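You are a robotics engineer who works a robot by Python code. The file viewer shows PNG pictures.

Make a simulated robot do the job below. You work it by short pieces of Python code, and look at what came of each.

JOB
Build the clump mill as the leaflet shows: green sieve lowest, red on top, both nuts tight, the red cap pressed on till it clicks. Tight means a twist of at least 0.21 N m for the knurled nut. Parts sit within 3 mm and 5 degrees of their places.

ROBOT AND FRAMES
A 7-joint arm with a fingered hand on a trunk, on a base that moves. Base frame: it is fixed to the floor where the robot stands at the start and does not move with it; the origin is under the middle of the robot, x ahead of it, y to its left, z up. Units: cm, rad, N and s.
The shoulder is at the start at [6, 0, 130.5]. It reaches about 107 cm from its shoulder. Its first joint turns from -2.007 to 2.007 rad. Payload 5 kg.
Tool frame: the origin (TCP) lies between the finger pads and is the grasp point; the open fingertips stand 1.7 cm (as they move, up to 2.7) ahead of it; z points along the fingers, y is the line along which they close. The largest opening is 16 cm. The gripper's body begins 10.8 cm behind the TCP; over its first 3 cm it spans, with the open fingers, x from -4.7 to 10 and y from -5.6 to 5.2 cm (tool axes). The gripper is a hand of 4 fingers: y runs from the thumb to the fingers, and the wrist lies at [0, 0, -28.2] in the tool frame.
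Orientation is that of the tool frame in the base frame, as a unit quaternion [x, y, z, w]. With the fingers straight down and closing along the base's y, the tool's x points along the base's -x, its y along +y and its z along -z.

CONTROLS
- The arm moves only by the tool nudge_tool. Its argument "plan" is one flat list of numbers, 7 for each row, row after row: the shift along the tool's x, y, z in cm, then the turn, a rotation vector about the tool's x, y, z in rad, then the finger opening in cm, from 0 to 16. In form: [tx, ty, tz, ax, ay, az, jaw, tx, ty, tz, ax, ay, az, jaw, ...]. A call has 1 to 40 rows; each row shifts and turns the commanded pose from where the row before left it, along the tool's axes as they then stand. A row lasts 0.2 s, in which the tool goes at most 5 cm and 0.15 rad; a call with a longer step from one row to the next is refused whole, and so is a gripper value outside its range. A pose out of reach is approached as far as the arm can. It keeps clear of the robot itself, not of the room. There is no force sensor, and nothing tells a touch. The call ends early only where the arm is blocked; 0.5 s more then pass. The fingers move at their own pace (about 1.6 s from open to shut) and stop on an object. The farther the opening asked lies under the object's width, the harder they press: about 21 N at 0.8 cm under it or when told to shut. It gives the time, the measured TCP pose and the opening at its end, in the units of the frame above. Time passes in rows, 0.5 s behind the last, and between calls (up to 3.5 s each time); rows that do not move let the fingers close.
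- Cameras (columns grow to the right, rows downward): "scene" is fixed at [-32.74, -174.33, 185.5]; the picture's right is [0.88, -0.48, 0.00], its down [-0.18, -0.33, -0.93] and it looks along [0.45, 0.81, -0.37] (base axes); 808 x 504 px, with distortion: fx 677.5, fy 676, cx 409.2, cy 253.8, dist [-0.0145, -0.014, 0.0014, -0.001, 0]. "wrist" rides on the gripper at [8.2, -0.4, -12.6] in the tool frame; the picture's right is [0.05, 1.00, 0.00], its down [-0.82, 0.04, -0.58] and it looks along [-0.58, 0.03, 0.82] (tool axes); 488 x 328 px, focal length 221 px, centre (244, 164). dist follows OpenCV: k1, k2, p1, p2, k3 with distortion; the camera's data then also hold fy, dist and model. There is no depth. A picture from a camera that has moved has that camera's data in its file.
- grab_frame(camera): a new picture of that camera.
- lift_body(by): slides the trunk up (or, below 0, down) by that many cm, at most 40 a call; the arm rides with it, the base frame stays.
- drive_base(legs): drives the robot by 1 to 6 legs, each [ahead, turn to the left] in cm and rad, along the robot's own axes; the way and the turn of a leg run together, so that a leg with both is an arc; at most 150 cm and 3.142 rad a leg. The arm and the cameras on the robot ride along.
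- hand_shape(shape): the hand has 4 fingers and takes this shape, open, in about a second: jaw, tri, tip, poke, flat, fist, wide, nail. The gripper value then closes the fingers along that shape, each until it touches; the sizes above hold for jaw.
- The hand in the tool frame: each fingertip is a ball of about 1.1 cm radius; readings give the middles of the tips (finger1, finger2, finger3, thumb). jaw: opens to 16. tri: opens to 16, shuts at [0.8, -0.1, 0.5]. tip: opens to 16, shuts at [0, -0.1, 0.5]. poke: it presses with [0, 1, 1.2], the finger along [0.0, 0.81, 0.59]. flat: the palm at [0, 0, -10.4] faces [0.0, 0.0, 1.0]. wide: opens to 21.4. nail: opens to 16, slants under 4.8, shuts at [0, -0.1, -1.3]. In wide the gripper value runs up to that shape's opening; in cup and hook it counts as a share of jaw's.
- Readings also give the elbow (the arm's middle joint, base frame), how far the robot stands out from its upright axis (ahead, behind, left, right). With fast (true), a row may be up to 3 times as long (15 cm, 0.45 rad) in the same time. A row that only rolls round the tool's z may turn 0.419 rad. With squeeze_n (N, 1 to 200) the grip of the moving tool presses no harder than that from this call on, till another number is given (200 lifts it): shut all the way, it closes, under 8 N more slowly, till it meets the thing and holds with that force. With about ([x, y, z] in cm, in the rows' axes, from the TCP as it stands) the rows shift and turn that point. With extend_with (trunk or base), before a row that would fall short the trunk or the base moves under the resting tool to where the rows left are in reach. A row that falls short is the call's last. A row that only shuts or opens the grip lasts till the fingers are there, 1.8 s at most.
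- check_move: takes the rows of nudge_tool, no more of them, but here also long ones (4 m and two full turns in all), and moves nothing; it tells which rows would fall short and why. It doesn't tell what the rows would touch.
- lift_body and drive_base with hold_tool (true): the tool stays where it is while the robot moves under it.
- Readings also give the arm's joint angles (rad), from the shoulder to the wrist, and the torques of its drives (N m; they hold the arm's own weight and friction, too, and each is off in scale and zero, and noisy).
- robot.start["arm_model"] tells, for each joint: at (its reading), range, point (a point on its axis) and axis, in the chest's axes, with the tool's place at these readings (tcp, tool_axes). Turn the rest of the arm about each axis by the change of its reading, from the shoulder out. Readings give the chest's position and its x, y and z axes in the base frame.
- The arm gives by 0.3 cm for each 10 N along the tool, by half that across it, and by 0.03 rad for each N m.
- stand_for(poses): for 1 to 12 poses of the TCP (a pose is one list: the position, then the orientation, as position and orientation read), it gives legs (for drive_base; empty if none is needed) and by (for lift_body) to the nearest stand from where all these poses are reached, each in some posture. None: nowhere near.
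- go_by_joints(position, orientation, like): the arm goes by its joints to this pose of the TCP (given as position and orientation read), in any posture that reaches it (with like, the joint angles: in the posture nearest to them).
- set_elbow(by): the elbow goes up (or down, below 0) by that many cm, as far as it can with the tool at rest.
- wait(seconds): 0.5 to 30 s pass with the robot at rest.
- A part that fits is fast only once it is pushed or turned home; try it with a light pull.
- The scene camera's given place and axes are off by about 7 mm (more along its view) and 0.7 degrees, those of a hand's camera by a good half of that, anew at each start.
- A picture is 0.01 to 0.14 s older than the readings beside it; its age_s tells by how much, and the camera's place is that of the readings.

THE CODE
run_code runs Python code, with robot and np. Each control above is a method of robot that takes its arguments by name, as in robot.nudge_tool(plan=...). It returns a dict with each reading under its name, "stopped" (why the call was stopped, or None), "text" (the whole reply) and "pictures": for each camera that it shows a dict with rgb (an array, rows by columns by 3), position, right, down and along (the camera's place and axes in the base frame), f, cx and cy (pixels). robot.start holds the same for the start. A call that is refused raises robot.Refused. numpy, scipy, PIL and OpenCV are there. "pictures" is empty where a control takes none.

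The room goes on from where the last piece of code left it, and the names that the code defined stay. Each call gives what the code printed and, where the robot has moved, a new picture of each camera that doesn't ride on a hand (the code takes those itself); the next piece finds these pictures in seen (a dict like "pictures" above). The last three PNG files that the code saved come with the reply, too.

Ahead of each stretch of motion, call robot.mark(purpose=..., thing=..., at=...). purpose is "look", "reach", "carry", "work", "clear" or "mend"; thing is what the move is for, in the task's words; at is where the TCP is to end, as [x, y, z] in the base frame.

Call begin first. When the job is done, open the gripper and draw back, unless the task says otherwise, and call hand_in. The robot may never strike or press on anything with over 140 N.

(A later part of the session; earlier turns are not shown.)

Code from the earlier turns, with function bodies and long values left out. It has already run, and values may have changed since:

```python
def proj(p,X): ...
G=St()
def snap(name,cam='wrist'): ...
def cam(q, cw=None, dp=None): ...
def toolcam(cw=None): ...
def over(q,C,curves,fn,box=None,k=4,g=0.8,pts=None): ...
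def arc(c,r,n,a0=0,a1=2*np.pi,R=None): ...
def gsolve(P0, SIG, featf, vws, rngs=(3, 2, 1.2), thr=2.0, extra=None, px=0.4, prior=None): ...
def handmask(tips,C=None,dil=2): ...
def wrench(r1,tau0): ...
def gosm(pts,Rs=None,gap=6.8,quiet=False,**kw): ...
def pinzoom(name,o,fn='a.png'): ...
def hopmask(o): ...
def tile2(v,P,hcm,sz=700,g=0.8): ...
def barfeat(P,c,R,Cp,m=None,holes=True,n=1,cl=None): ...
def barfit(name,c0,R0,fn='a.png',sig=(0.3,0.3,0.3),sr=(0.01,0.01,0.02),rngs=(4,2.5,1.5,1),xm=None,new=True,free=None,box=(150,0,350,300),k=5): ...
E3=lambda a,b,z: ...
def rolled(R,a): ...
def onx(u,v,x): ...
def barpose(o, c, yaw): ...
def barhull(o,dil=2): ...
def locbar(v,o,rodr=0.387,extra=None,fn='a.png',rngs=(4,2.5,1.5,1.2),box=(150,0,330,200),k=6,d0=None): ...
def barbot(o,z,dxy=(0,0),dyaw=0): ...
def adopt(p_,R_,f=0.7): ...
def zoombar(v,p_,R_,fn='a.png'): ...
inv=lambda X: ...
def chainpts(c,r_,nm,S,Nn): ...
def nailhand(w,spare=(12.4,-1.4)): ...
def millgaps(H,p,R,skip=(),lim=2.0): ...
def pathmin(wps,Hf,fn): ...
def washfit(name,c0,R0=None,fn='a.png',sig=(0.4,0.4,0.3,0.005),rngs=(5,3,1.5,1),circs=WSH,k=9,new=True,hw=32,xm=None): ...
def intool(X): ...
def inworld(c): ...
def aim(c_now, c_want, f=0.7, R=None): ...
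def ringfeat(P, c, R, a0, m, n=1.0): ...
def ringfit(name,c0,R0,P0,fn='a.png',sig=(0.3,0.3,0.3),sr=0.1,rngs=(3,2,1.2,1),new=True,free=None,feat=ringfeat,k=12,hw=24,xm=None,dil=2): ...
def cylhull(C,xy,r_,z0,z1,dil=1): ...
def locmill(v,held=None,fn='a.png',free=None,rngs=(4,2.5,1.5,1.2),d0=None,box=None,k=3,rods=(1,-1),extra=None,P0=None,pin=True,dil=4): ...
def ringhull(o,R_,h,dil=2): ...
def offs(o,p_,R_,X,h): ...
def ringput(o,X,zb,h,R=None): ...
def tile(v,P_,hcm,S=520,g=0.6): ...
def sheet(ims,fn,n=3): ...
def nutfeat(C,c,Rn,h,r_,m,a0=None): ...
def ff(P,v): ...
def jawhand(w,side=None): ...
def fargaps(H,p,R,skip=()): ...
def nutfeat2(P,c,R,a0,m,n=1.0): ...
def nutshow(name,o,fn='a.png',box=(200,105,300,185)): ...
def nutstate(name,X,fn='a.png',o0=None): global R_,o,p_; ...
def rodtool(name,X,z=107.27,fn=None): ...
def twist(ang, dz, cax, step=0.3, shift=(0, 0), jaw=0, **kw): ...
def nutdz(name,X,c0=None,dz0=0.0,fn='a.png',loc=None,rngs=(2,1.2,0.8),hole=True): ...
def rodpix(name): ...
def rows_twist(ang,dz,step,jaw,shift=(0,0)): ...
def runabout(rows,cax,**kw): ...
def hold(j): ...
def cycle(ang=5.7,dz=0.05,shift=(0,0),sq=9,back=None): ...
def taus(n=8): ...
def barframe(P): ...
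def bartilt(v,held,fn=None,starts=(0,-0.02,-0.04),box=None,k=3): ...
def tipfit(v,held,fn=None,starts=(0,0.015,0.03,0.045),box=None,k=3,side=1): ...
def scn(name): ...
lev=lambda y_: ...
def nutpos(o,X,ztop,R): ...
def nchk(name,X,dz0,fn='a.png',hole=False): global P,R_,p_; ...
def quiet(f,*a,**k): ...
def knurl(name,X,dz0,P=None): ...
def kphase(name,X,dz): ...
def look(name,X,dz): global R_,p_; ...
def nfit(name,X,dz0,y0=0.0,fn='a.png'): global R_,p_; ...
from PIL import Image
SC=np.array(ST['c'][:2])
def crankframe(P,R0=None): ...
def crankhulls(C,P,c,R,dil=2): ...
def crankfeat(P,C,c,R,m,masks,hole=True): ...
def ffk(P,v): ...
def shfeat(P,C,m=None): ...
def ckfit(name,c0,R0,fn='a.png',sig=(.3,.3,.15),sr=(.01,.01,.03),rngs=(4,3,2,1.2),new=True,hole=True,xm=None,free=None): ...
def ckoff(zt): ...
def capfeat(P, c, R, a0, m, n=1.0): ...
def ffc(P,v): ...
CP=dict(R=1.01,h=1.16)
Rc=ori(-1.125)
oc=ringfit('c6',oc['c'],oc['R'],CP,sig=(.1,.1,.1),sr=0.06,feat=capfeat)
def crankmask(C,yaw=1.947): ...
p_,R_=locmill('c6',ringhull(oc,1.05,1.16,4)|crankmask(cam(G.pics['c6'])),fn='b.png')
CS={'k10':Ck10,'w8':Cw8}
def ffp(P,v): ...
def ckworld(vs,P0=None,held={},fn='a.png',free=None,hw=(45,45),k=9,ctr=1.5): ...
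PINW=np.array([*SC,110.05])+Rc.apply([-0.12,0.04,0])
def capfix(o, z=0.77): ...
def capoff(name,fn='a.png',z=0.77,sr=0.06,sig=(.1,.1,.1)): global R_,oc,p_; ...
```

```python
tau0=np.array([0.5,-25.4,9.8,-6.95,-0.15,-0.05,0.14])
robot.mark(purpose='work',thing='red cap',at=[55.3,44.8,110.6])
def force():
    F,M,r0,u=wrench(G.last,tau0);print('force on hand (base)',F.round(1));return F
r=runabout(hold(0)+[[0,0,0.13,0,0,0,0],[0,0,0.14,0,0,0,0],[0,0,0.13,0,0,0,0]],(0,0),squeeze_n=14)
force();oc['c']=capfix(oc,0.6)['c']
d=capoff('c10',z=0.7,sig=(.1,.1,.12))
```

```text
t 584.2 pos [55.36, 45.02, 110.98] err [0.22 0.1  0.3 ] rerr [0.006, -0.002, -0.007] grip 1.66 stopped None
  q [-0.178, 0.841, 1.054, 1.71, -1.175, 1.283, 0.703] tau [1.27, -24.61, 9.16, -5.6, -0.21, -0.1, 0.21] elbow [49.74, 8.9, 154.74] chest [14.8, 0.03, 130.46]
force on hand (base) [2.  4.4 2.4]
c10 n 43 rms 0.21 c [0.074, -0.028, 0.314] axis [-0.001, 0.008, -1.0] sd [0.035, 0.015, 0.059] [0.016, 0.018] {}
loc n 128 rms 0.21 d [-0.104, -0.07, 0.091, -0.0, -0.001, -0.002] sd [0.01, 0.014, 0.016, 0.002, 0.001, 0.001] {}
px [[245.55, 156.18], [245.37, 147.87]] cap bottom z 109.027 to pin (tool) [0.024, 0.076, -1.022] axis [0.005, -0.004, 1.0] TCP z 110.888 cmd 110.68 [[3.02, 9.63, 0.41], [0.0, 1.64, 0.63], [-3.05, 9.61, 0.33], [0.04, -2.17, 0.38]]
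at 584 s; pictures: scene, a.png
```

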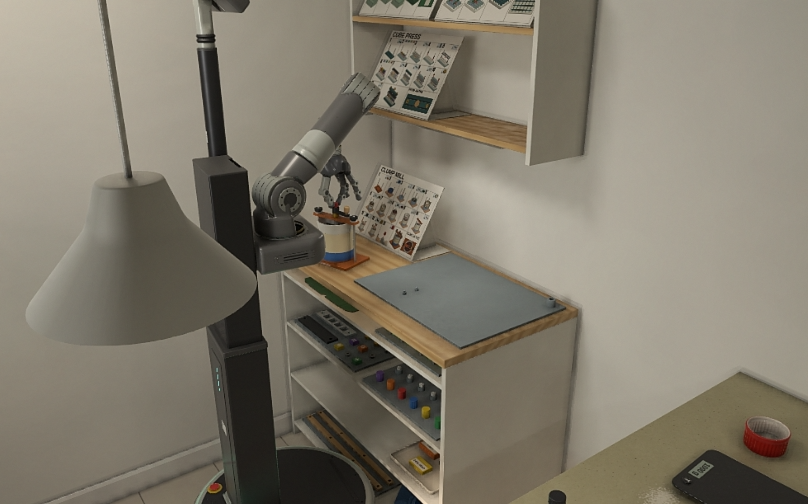

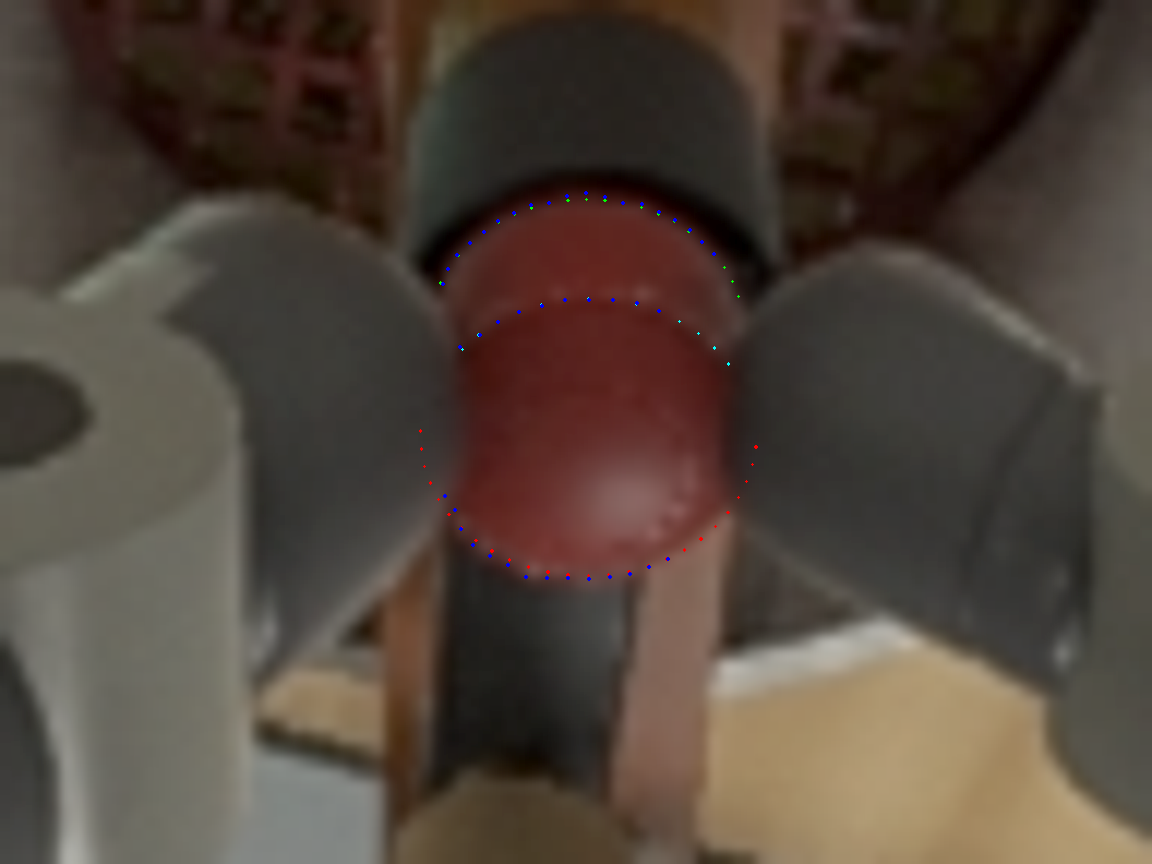

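```python
r=runabout([[0,0,-0.25,0,0,0,3.0]]+hold(3.0),(0,0))
force()
d=capoff('c11',z=None,sig=(.1,.1,.15),fn='b.png')
r=runabout([[0,0,-0.6,0,0,0,3.0],[0,0,-0.9,0,0,0,3.0],[0,0,-0.6,0,0,0,2.8]],(0,0))
oc['c']=oc['c']+[0,0,2.1]
d=capoff('c12',z=None,sig=(.15,.15,.2))
```

```text
t 585.1 pos [55.4, 44.86, 111.0] err [ 0.26 -0.06  0.07] rerr [0.006, 0.001, -0.007] grip 2.87 stopped None
  q [-0.176, 0.841, 1.054, 1.709, -1.173, 1.285, 0.7] tau [0.84, -25.9, 9.7, -7.31, 0.02, 0.04, 0.1] elbow [49.74, 8.9, 154.74] chest [14.82, 0.06, 130.45]
force on hand (base) [-0.6  0.5 -1.4]
c11 n 56 rms 0.32 c [0.105, -0.055, 0.3] axis [-0.001, 0.023, -1.0] sd [0.031, 0.009, 0.052] [0.013, 0.014] {}
loc n 134 rms 0.24 d [-0.166, 0.003, -0.123, -0.0, 0.001, -0.001] sd [0.01, 0.013, 0.015, 0.002, 0.001, 0.001] {}
px [[245.2, 155.9], [244.81, 147.59]] cap bottom z 109.496 to pin (tool) [-0.2, 0.055, -0.554] axis [0.019, 0.006, 1.0] TCP z 110.955 cmd 110.93 [[3.03, 10.37, 0.02], [0.01, 2.37, 0.56], [-2.98, 10.43, 0.0], [0.03, -2.72, 0.35]]
t 586.3 pos [55.27, 44.97, 113.0] err [ 0.13  0.05 -0.03] rerr [0.006, 0.001, -0.007] grip 2.86 stopped None
  q [-0.162, 0.819, 1.082, 1.696, -1.166, 1.326, 0.674] tau [0.18, -24.62, 9.55, -7.87, -0.1, 0.0, 0.2] elbow [49.15, 8.53, 155.47] chest [14.8, 0.06, 130.45]
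c12 n 60 rms 0.17 c [0.023, 0.013, 2.32] axis [-0.022, 0.024, -0.999] sd [0.034, 0.009, 0.063] [0.013, 0.015] {}
loc n 130 rms 0.16 d [-0.117, -0.035, 0.04, 0.0, -0.0, -0.001] sd [0.013, 0.018, 0.018, 0.002, 0.001, 0.001] {}
px [[245.93, 142.99], [245.54, 135.83]] cap bottom z 109.525 to pin (tool) [-0.196, 0.05, -0.526] axis [0.03, -0.015, 0.999] TCP z 113.004 cmd 113.03 [[3.06, 12.51, -1.58], [0.01, 2.37, 0.56], [-3.03, 12.19, -1.33], [0.06, -2.67, 0.43]]
at 586 s; pictures: scene, b.png, a.png
```

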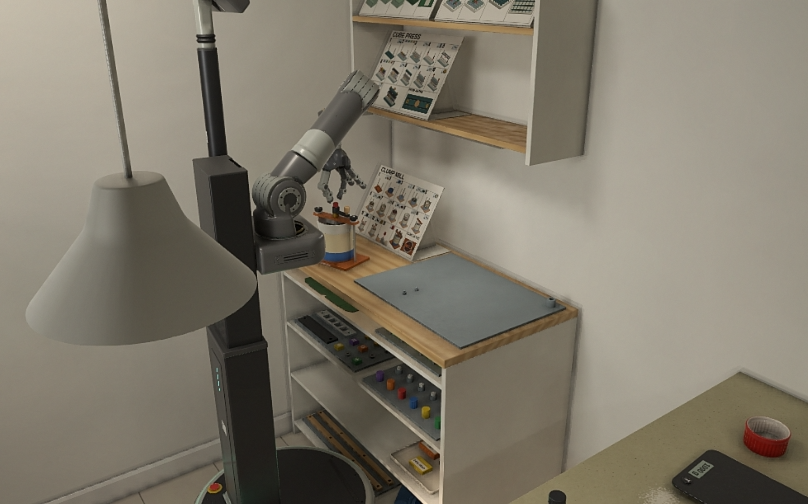

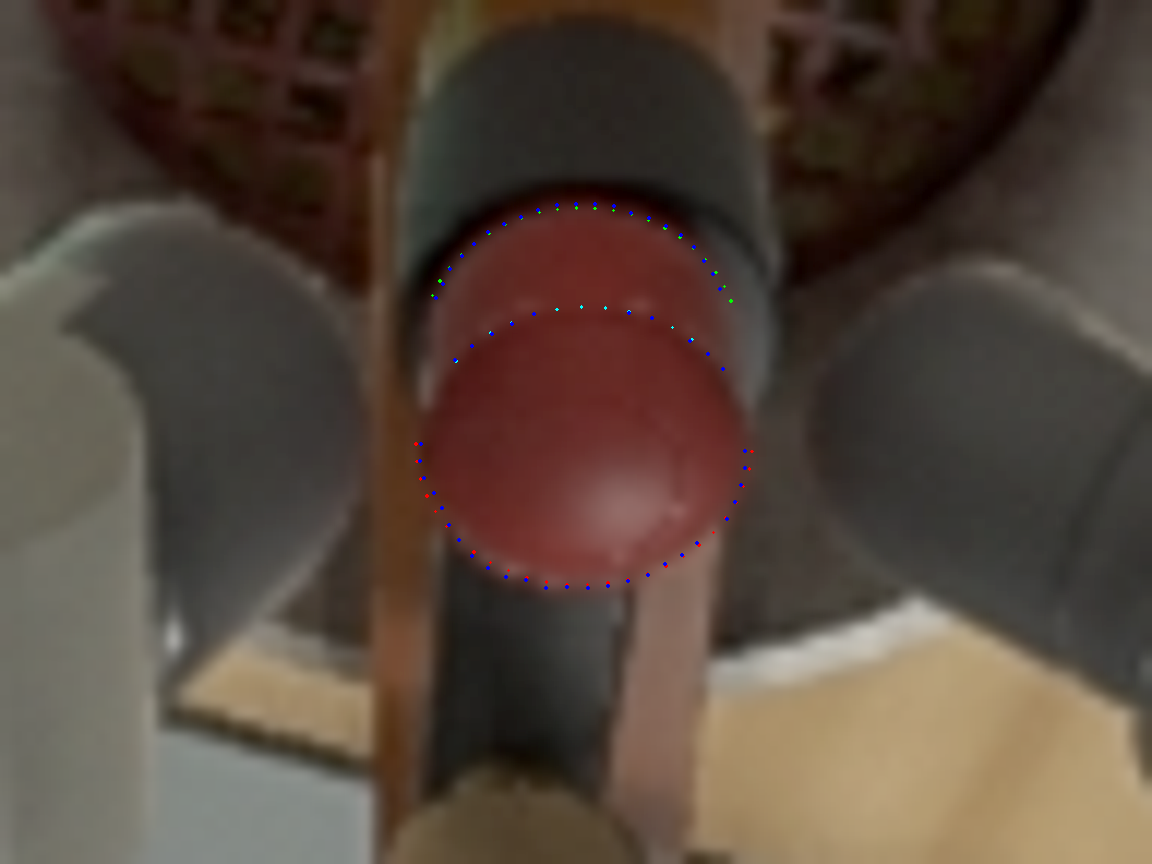

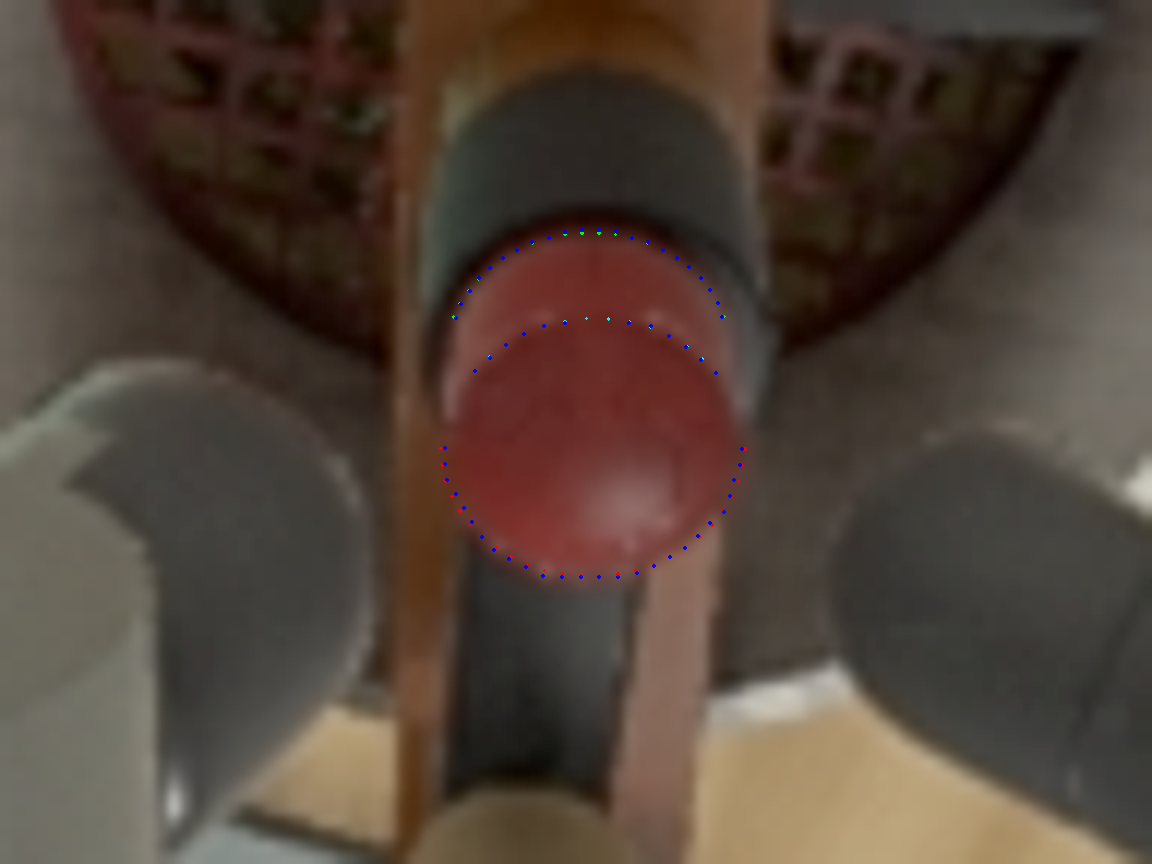

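```python
def capz(name,fn='a.png',loc=True):
    # height of the cap in the mill's frame, from its near edges only
    global p_,R_
    if loc:
        q=snap(name);C0=cam(q);p_,R_=locmill(name,cylhull(C0,PINW[:2],1.1,109,110.9,4)|crankmask(C0),fn=None);CS[name]=locmill.C
    q=G.pics[name];C=CS[name];m=handmask(q['tips'],dil=2);cl=C['position']-PINW;a0=np.arctan2(cl[1],cl[0]);e=np.array([-np.sin(a0),np.cos(a0)])
    def ff(P,v):
        c=np.array([*(PINW[:2]+P['s']*e),P['z']])
        return C,[(*arc(c,1.01,26,a0-1.25,a0+1.25),None,m),(*arc(c+[0,0,1.16],0.98,16,a0-1.0,a0+1.0),None,m)]
    P=gsolve(dict(z=109.1,s=0.),dict(z=.3,s=.1),ff,[name],rngs=(2.5,1.5,1.2))
    def fh(P,v):
        c=np.array([*(PINW[:2]+P['s']*e),P['z']]);return C,[(*arc(c,1.29,20,a0-0.9,a0+0.9),None,m)]
    Q=gsolve(dict(z=106.7,s=0.),dict(z=.3,s=.1),fh,[name],rngs=(2.5,1.5,1.2))
    print(name,'cap bottom z',round(P['z'],3),'n',P['_n'],'side',round(P['s'],3),'| hub bottom z',round(Q['z'],3),'| TCP z',round(p_[2],2),'cmd',round(G.p[2],2),q['tips'][1],q['tips'][3])
    u,w_=proj(C,np.array([[*PINW[:2],109.5]]))[0]
    im=over(q,C,[f[0] for f in ff(P,0)[1]+fh(Q,0)[1]],None,(int(u-32),int(w_-36),int(u+32),int(w_+36)),10,g=0.7,pts=P['_pts'][name])
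    if fn: im.save(fn)
    return im
for nm in('c9','c10','c11','c12'): im0=capz(nm,None,loc=False)
r=runabout([[-0.16,0.02,-0.05,0,0,0,2.0]]+hold(0),(0,0),squeeze_n=200)
force();im1=capz('c13',None)
r=runabout([[0,0,0.2,0,0,0,0]]*4,(0,0))
force();im2=capz('c14',None);sheet([im0,im1,im2],'a.png',3)
```

```text
c9 cap bottom z 109.075 n 37 side 0.016 | hub bottom z 106.6 | TCP z 113.0 cmd 113.03 [-0.04, 1.82, 0.7] [0.0, -2.15, 0.44]
c10 cap bottom z 108.96 n 35 side 0.068 | hub bottom z 106.603 | TCP z 113.0 cmd 113.03 [0.0, 1.64, 0.63] [0.04, -2.17, 0.38]
c11 cap bottom z 109.102 n 38 side 0.029 | hub bottom z 106.752 | TCP z 113.0 cmd 113.03 [0.01, 2.37, 0.56] [0.03, -2.72, 0.35]
c12 cap bottom z 109.111 n 38 side 0.025 | hub bottom z 106.769 | TCP z 113.0 cmd 113.03 [0.01, 2.37, 0.56] [0.06, -2.67, 0.43]
t 588.2 pos [55.42, 44.75, 113.0] err [ 0.19 -0.03 -0.08] rerr [0.006, 0.001, -0.007] grip 0.0 stopped None
  q [-0.159, 0.817, 1.084, 1.698, -1.164, 1.328, 0.67] tau [0.65, -24.33, 10.95, -6.89, -0.17, -0.02, 0.11] elbow [49.62, 8.25, 155.32] chest [14.82, 0.06, 130.45]
force on hand (base) [-0.2 -0.6  0.4]
loc n 136 rms 0.25 d [-0.046, -0.107, 0.047, -0.0, 0.0, -0.001] sd [0.014, 0.017, 0.017, 0.002, 0.001, 0.001] {}
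c13 cap bottom z 109.157 n 42 side 0.022 | hub bottom z 106.767 | TCP z 113.06 cmd 113.08 [-0.03, 0.74, 0.54] [-0.05, -1.06, 0.21]
t 589.5 pos [55.34, 44.96, 112.46] err [0.11 0.18 0.18] rerr [0.006, 0.001, -0.007] grip 0.0 stopped None
  q [-0.164, 0.824, 1.075, 1.703, -1.169, 1.312, 0.681] tau [0.72, -23.47, 9.22, -5.99, 0.01, 0.16, 0.11] elbow [49.57, 8.45, 155.47] chest [14.8, 0.03, 130.45]
force on hand (base) [-0.3 -0.   3.2]
loc n 133 rms 0.24 d [-0.137, -0.014, 0.029, -0.0, -0.0, -0.002] sd [0.012, 0.017, 0.016, 0.002, 0.001, 0.001] {}
c14 cap bottom z 108.915 n 42 side 0.099 | hub bottom z 106.528 | TCP z 112.41 cmd 112.28 [-0.01, 0.6, 0.41] [0.02, -0.86, 0.28]
at 590 s; pictures: scene, a.png
```

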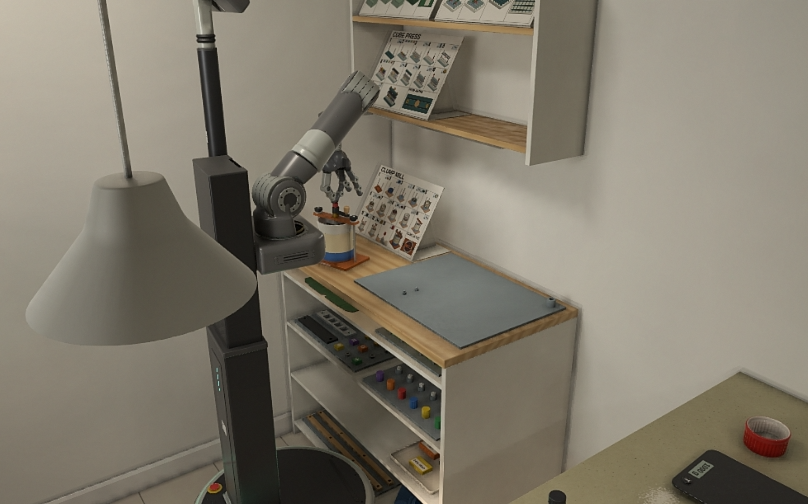

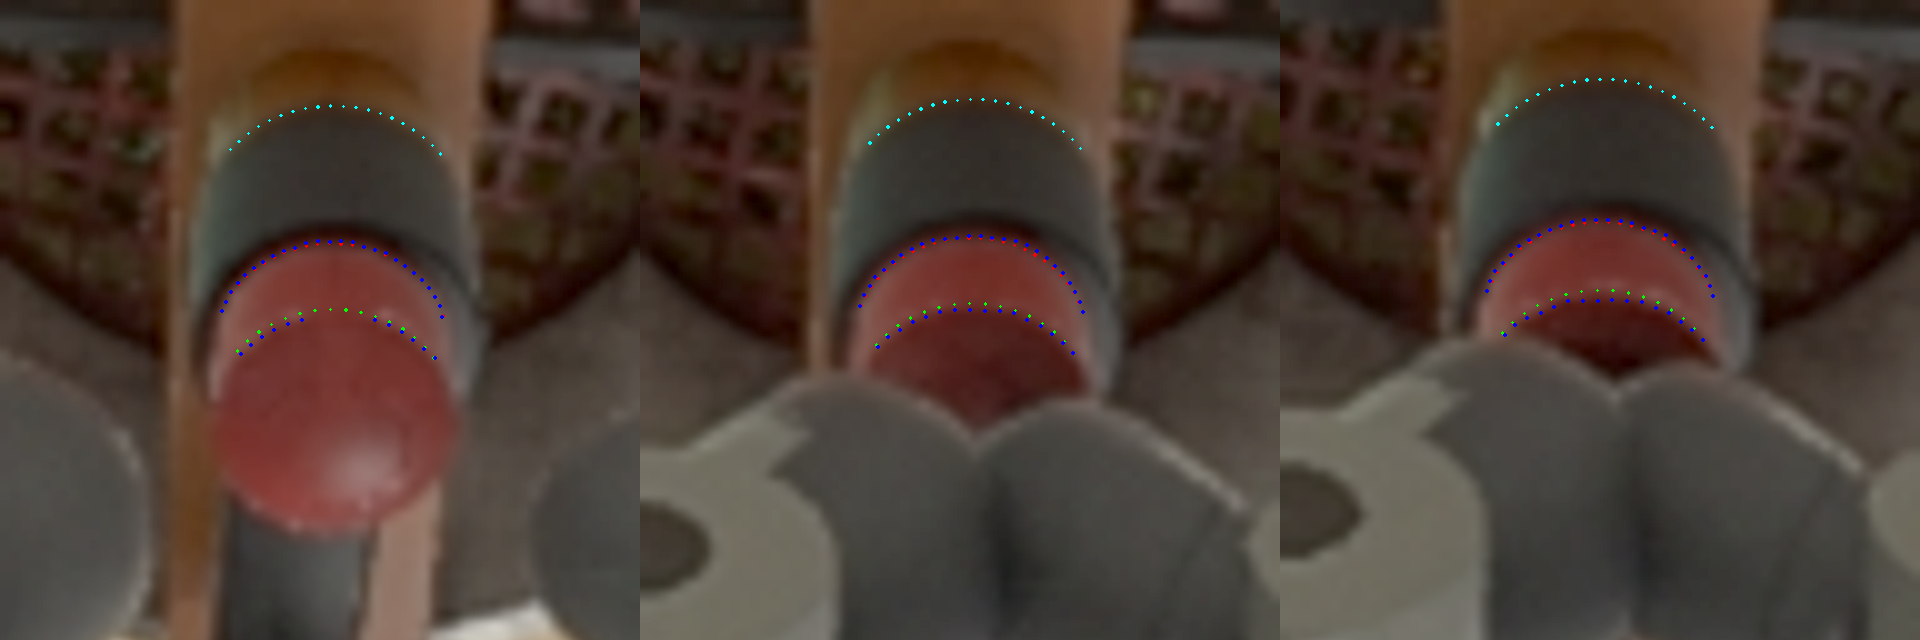

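```python
r=runabout([[-0.03,-0.02,0.2,0,0,0,0],[0,0,0.25,0,0,0,0],[0,0,0.25,0,0,0,0]],(0,0))
force();im3=capz('c15',None);sheet([im1,im2,im3],'a.png',3)
```

```text
t 590.6 pos [55.38, 44.72, 112.29] err [ 0.16 -0.03  0.71] rerr [0.007, -0.004, -0.007] grip 0.0 stopped None
  q [-0.164, 0.826, 1.072, 1.707, -1.169, 1.306, 0.686] tau [0.87, -20.13, 6.34, -3.09, -0.03, 0.02, 0.04] elbow [49.35, 8.44, 155.11] chest [14.79, 0.0, 130.35]
force on hand (base) [ 0.9  2.5 12.4]
loc n 131 rms 0.11 d [-0.016, -0.086, -0.014, -0.0, -0.001, -0.002] sd [0.012, 0.016, 0.016, 0.002, 0.001, 0.001] {}
c15 cap bottom z 108.967 n 40 side 0.212 | hub bottom z 106.622 | TCP z 112.2 cmd 111.58 [0.0, 0.38, 0.43] [-0.14, -0.98, 0.3]
at 591 s; pictures: scene, a.png
```

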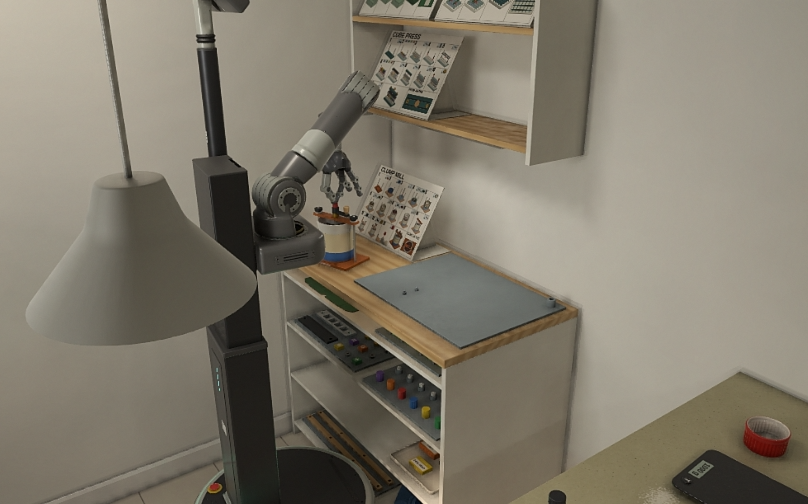

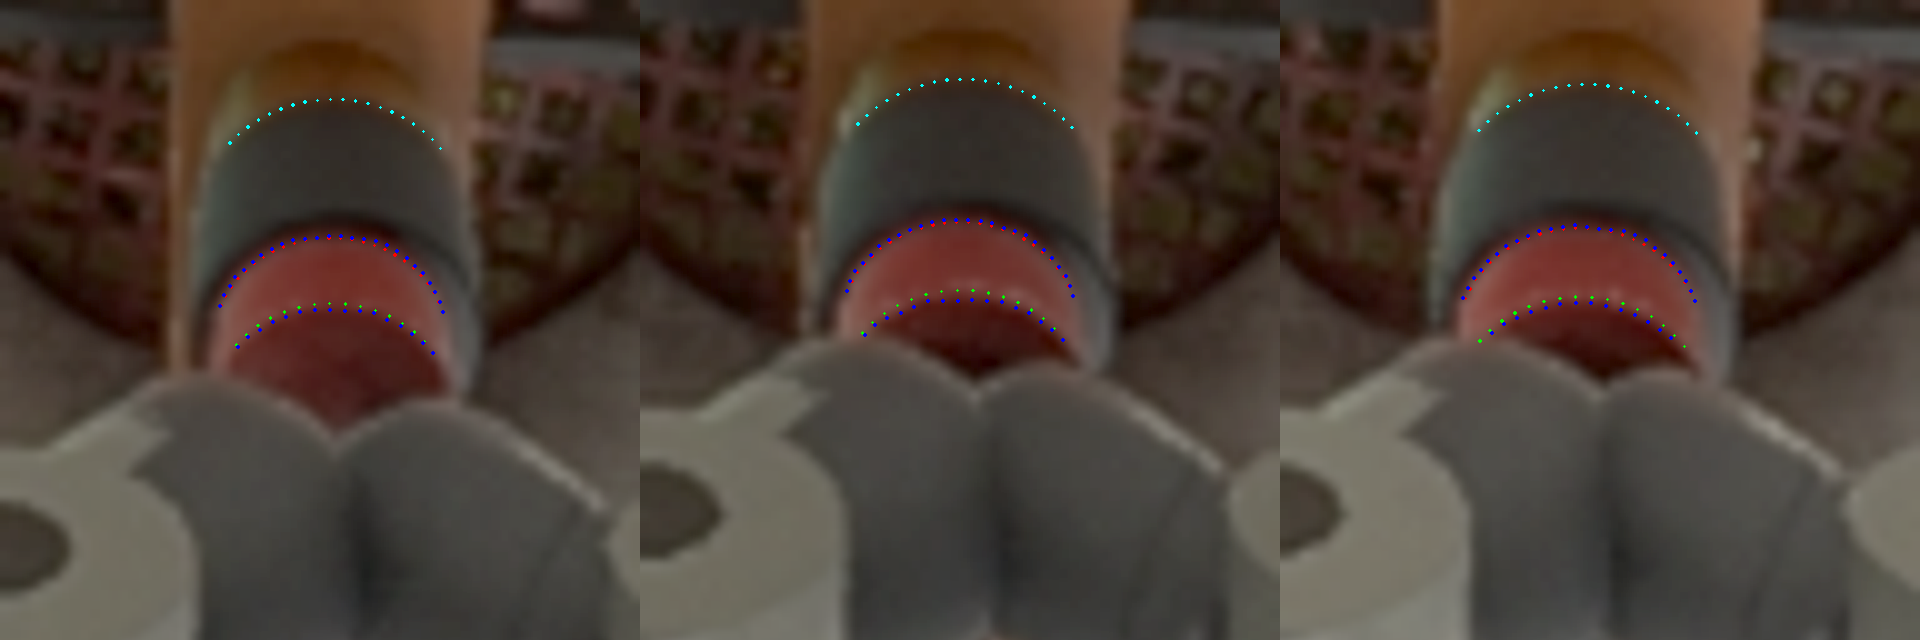

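```python
r=runabout([[0,0.15,0.2,0,0,0,0],[0,0.08,0.25,0,0,0,0],[0,0,0.25,0,0,0,0]],(0,0))
force();im4=capz('c16',None);sheet([im1,im3,im4],'a.png',3)
```

```text
t 591.7 pos [55.53, 44.99, 112.16] err [0.1  0.14 1.28] rerr [0.01, -0.004, -0.007] grip 0.0 stopped None
  q [-0.173, 0.833, 1.065, 1.695, -1.171, 1.306, 0.682] tau [1.06, -13.21, 2.27, -0.18, 0.01, -0.17, 0.11] elbow [49.63, 8.91, 155.17] chest [14.75, -0.24, 130.38]
force on hand (base) [-1.4 -0.4 27.7]
loc n 134 rms 0.13 d [-0.136, -0.094, -0.0, -0.0, -0.001, -0.003] sd [0.012, 0.016, 0.016, 0.002, 0.001, 0.001] {}
c16 cap bottom z 108.651 n 36 side 0.061 | hub bottom z 106.332 | TCP z 112.11 cmd 110.88 [-0.03, 0.33, 0.39] [-0.01, -1.04, 0.33]
at 592 s; pictures: scene, a.png
```

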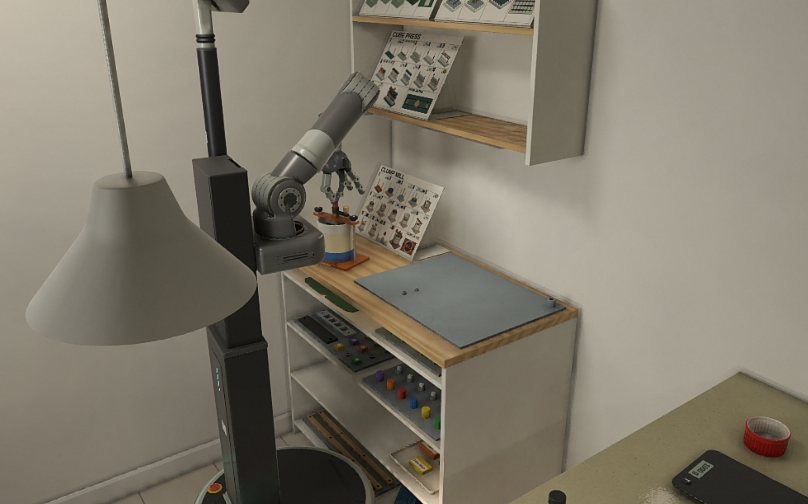

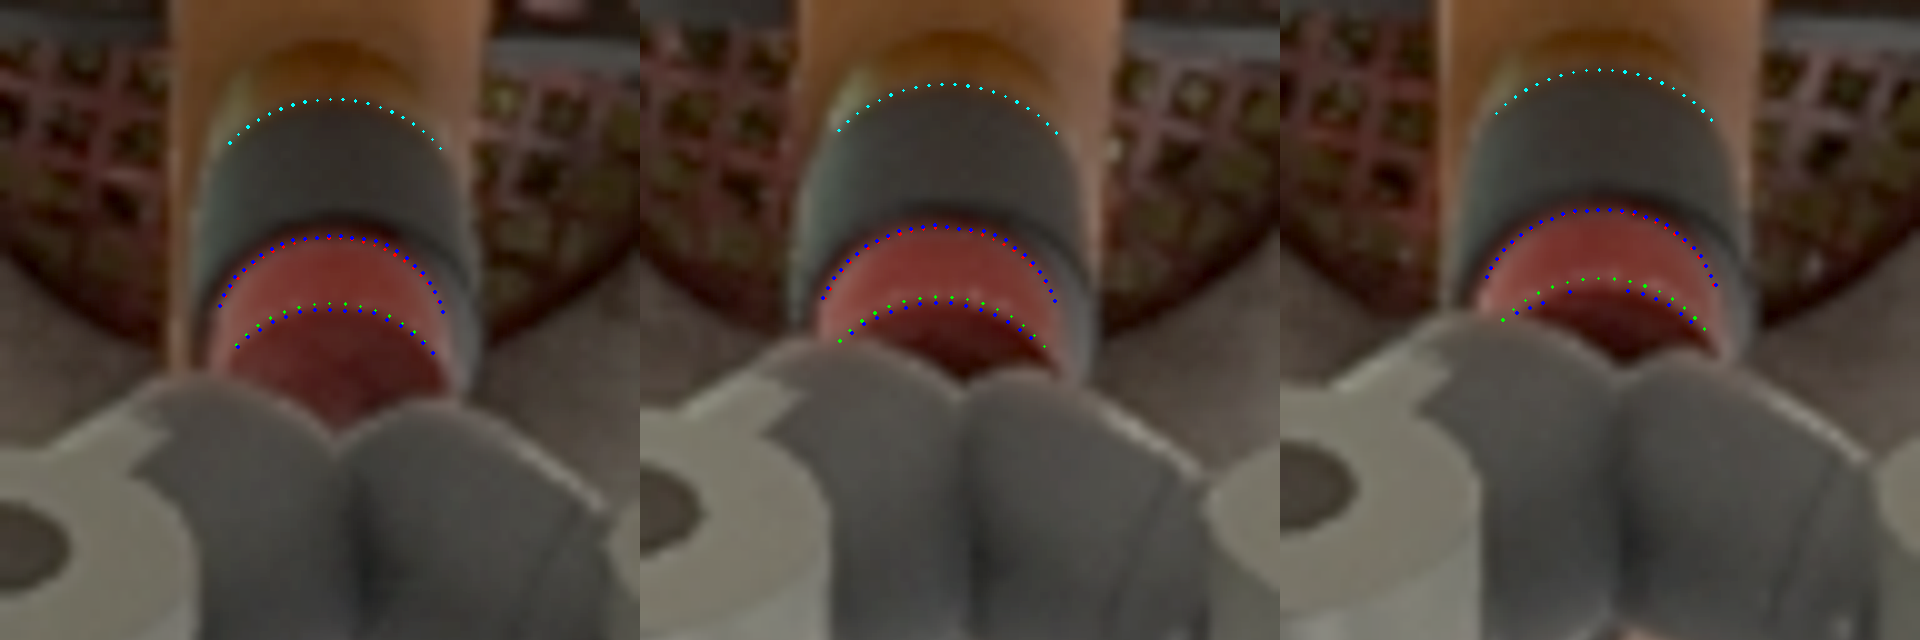

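```python
r=runabout([[-0.12,0.03,0.2,0,0,0,0],[-0.08,0.02,0.2,0,0,0,0],[0,0,0.15,0,0,0,0]],(0,0))
force();im5=capz('c17',None)
r=runabout([[0.05,-0.06,-0.5,0,0,0,0],[0.08,-0.1,-0.8,0,0,0,0],[0.05,-0.07,-0.8,0,0,0,0],[0,0,-0.45,0,0,0,3.0]],(0,0))
force();im6=capz('c18',None);sheet([im1,im5,im6],'a.png',3)
```

```text
t 592.8 pos [55.68, 44.8, 112.15] err [0.12 0.11 1.82] rerr [0.013, -0.006, -0.007] grip 0.0 stopped None
  q [-0.169, 0.834, 1.063, 1.695, -1.171, 1.302, 0.679] tau [0.33, -8.68, -1.73, 2.18, -0.15, -0.19, 0.19] elbow [49.63, 8.91, 155.17] chest [14.86, -0.03, 130.34]
force on hand (base) [-2.9 -4.1 39.6]
loc n 136 rms 0.12 d [-0.067, -0.121, 0.058, -0.001, 0.001, -0.001] sd [0.012, 0.016, 0.016, 0.002, 0.001, 0.001] {}
c17 cap bottom z 109.004 n 40 side -0.06 | hub bottom z 106.727 | TCP z 111.99 cmd 110.33 [0.03, 0.34, 0.28] [0.04, -1.1, 0.27]
t 595.2 pos [55.68, 44.66, 112.89] err [ 0.4  -0.09  0.01] rerr [0.006, 0.001, -0.008] grip 2.36 stopped None
  q [-0.162, 0.812, 1.068, 1.7, -1.152, 1.316, 0.667] tau [0.29, -24.66, 10.37, -7.36, -0.01, 0.04, 0.11] elbow [49.34, 8.2, 155.47] chest [14.92, 0.0, 130.32]
force on hand (base) [-1.3 -2.6  0. ]
loc n 135 rms 0.12 d [-0.144, -0.031, -0.068, 0.0, -0.0, -0.001] sd [0.013, 0.017, 0.017, 0.002, 0.001, 0.001] {}
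c18 cap bottom z 109.033 n 39 side -0.059 | hub bottom z 106.763 | TCP z 112.89 cmd 112.88 [0.02, 2.19, 0.64] [0.07, -2.29, 0.38]
at 595 s; pictures: scene, a.png
```

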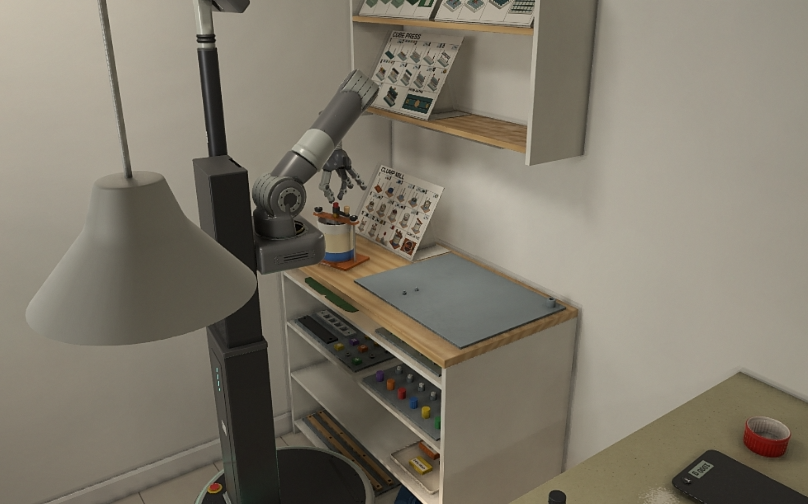

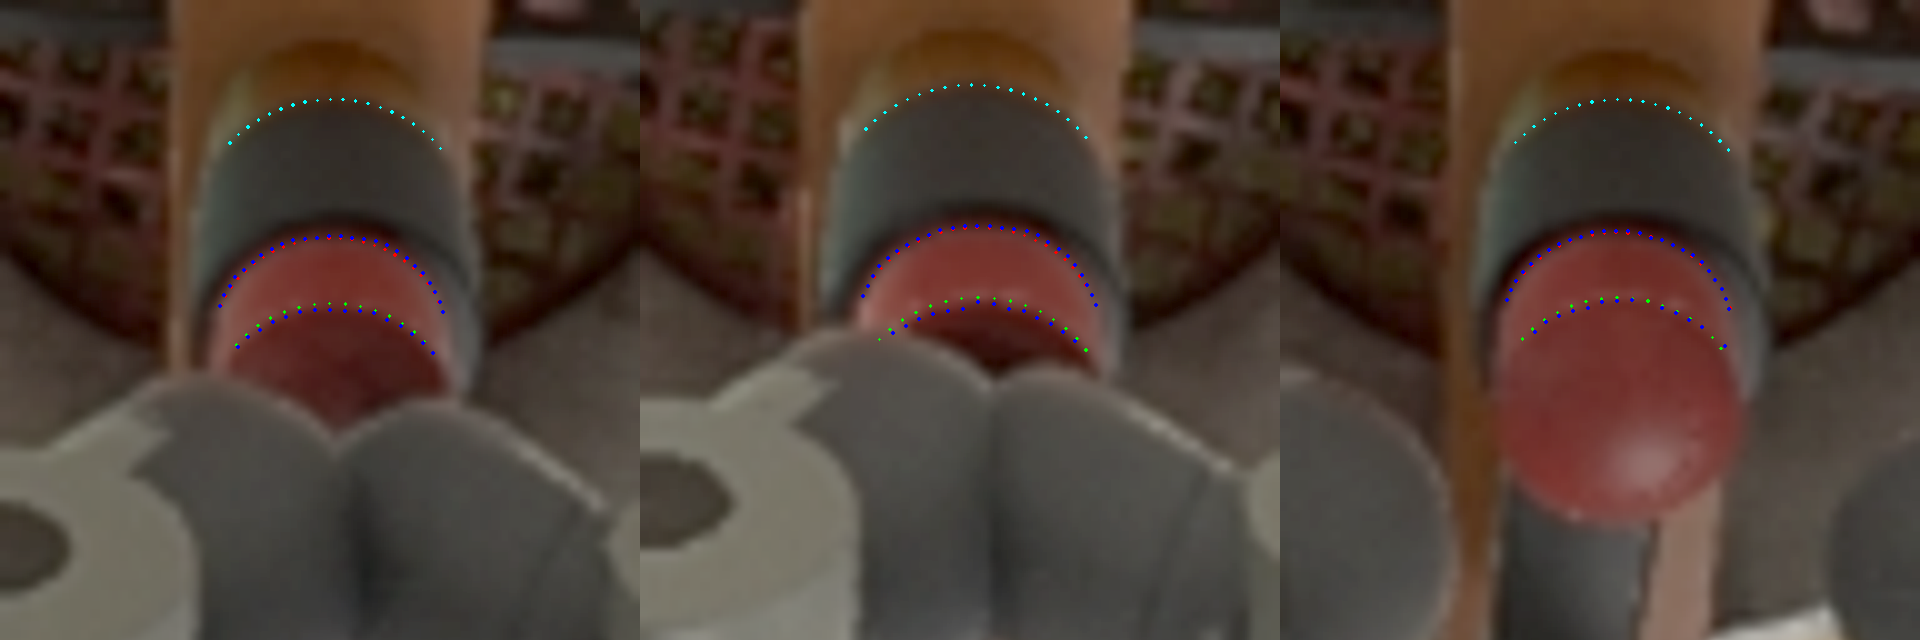

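```python
cl=CS['c18']['position']-PINW;a0=np.arctan2(cl[1],cl[0]);e=np.array([-np.sin(a0),np.cos(a0)])
Xc=np.array([*(PINW[:2]-0.059*e),109.03+1.16]);c=R_.inv().apply(Xc-p_);print(c)
dz=p_[2]-111.0
robot.mark(purpose='work',thing='red cap',at=[55.35,44.8,111.0])
r=runabout([[c[0]*.6,c[1]*.6,dz*.2,0,0,0,3.1],[c[0]*.3,c[1]*.3,dz*.35,0,0,0,3.1],[0,0,dz*.3,0,0,0,3.0],[0,0,dz*.15,0,0,0,2.8]],(0,0))
im1=capz('c19',None);print(R_.inv().apply(Xc-p_));im1.save('a.png')
```

```text
[ 0.14 -0.05  2.7 ]
t 596.6 pos [55.48, 44.94, 110.96] err [ 0.3   0.09 -0.04] rerr [0.006, 0.001, -0.008] grip 2.74 stopped None
  q [-0.173, 0.846, 1.059, 1.707, -1.182, 1.292, 0.7] tau [0.64, -26.61, 10.37, -7.7, -0.2, -0.12, 0.15] elbow [50.03, 8.79, 154.71] chest [14.89, -0.02, 130.34]
loc n 131 rms 0.27 d [-0.107, 0.016, -0.1, -0.001, -0.0, -0.001] sd [0.01, 0.013, 0.016, 0.002, 0.001, 0.001] {}
c19 cap bottom z 109.051 n 41 side -0.063 | hub bottom z 106.751 | TCP z 111.0 cmd 111.0 [0.04, 2.35, 0.65] [0.03, -2.56, 0.42]
[-0.03 -0.04  0.81]
at 597 s; pictures: scene, a.png
```

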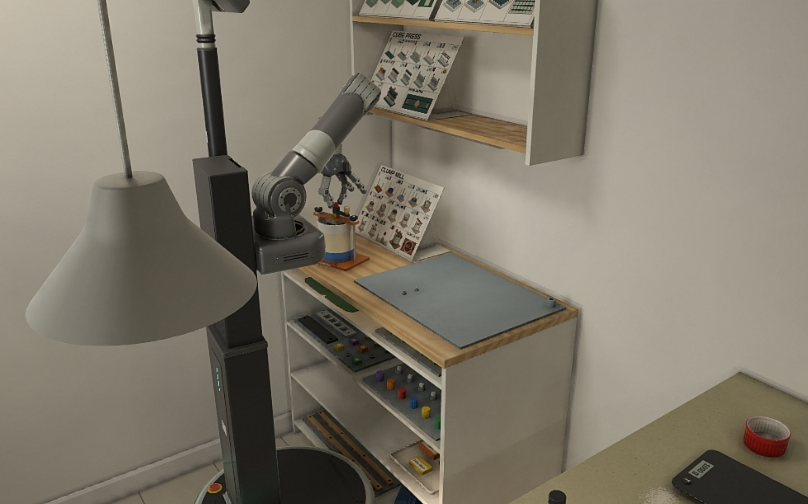

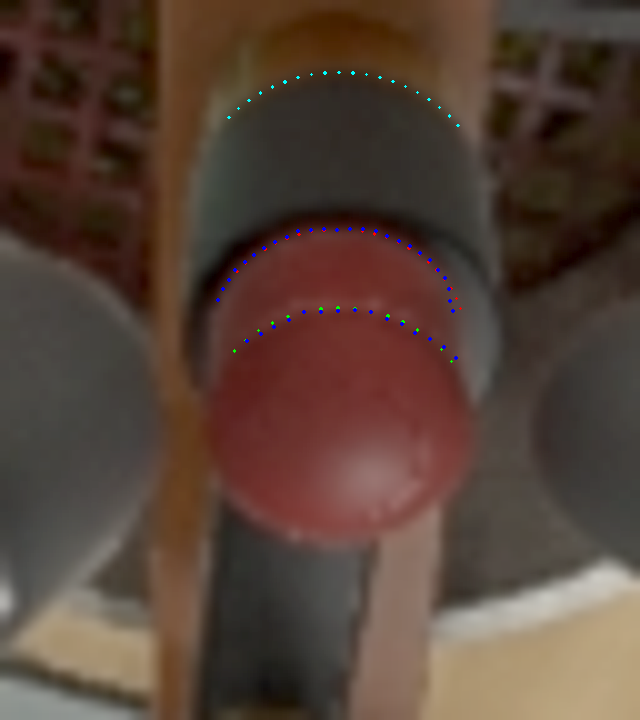

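```python
r=runabout([[0,-0.02,0.06,0,0,0,2.4]]+hold(0),(0,0),squeeze_n=5)
force();im1=capz('c20',None)
r=runabout([[0,0,-0.15,0,0,0,0],[0,0,-0.15,0,0,0,0],[0,0,-0.15,0,0,0,0]],(0,0))
force();im2=capz('c21',None);sheet([im1,im2],'a.png',2)
ims=[Image.fromarray((255*(np.array(G.pics[k]['rgb'])/255.)**0.6).astype(np.uint8)).crop((176,40,316,220)).resize((840,1080),Image.LANCZOS) for k in('c20','c21')];sheet(ims,'b.png',2)
```

```text
t 597.7 pos [55.54, 44.97, 110.91] err [ 0.37  0.13 -0.03] rerr [0.006, 0.001, -0.008] grip 1.96 stopped None
  q [-0.173, 0.846, 1.059, 1.709, -1.182, 1.29, 0.702] tau [0.95, -25.29, 9.79, -7.59, -0.03, 0.04, 0.12] elbow [50.03, 8.79, 154.71] chest [14.9, -0.01, 130.34]
force on hand (base) [-1.7 -0.9 -0.7]
loc n 129 rms 0.27 d [-0.142, -0.072, -0.07, -0.001, 0.001, -0.0] sd [0.01, 0.013, 0.016, 0.002, 0.001, 0.001] {}
c20 cap bottom z 109.064 n 40 side -0.049 | hub bottom z 106.765 | TCP z 110.91 cmd 110.94 [-0.03, 1.79, 0.54] [0.01, -2.2, 0.34]
t 598.7 pos [55.39, 44.83, 111.33] err [ 0.22 -0.01 -0.06] rerr [0.006, 0.001, -0.008] grip 1.58 stopped None
  q [-0.171, 0.84, 1.063, 1.707, -1.176, 1.297, 0.695] tau [1.37, -26.29, 11.09, -7.49, -0.18, 0.03, 0.04] elbow [49.74, 8.63, 154.8] chest [14.9, -0.02, 130.34]
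force on hand (base) [ 0.1  2.4 -3.4]
loc n 130 rms 0.24 d [0.015, -0.013, 0.02, 0.0, -0.001, -0.001] sd [0.011, 0.015, 0.016, 0.002, 0.001, 0.001] {}
c21 cap bottom z 109.402 n 36 side -0.085 | hub bottom z 107.002 | TCP z 111.36 cmd 111.39 [-0.05, 1.75, 0.62] [-0.01, -2.14, 0.38]
at 599 s; pictures: scene, a.png, b.png
```

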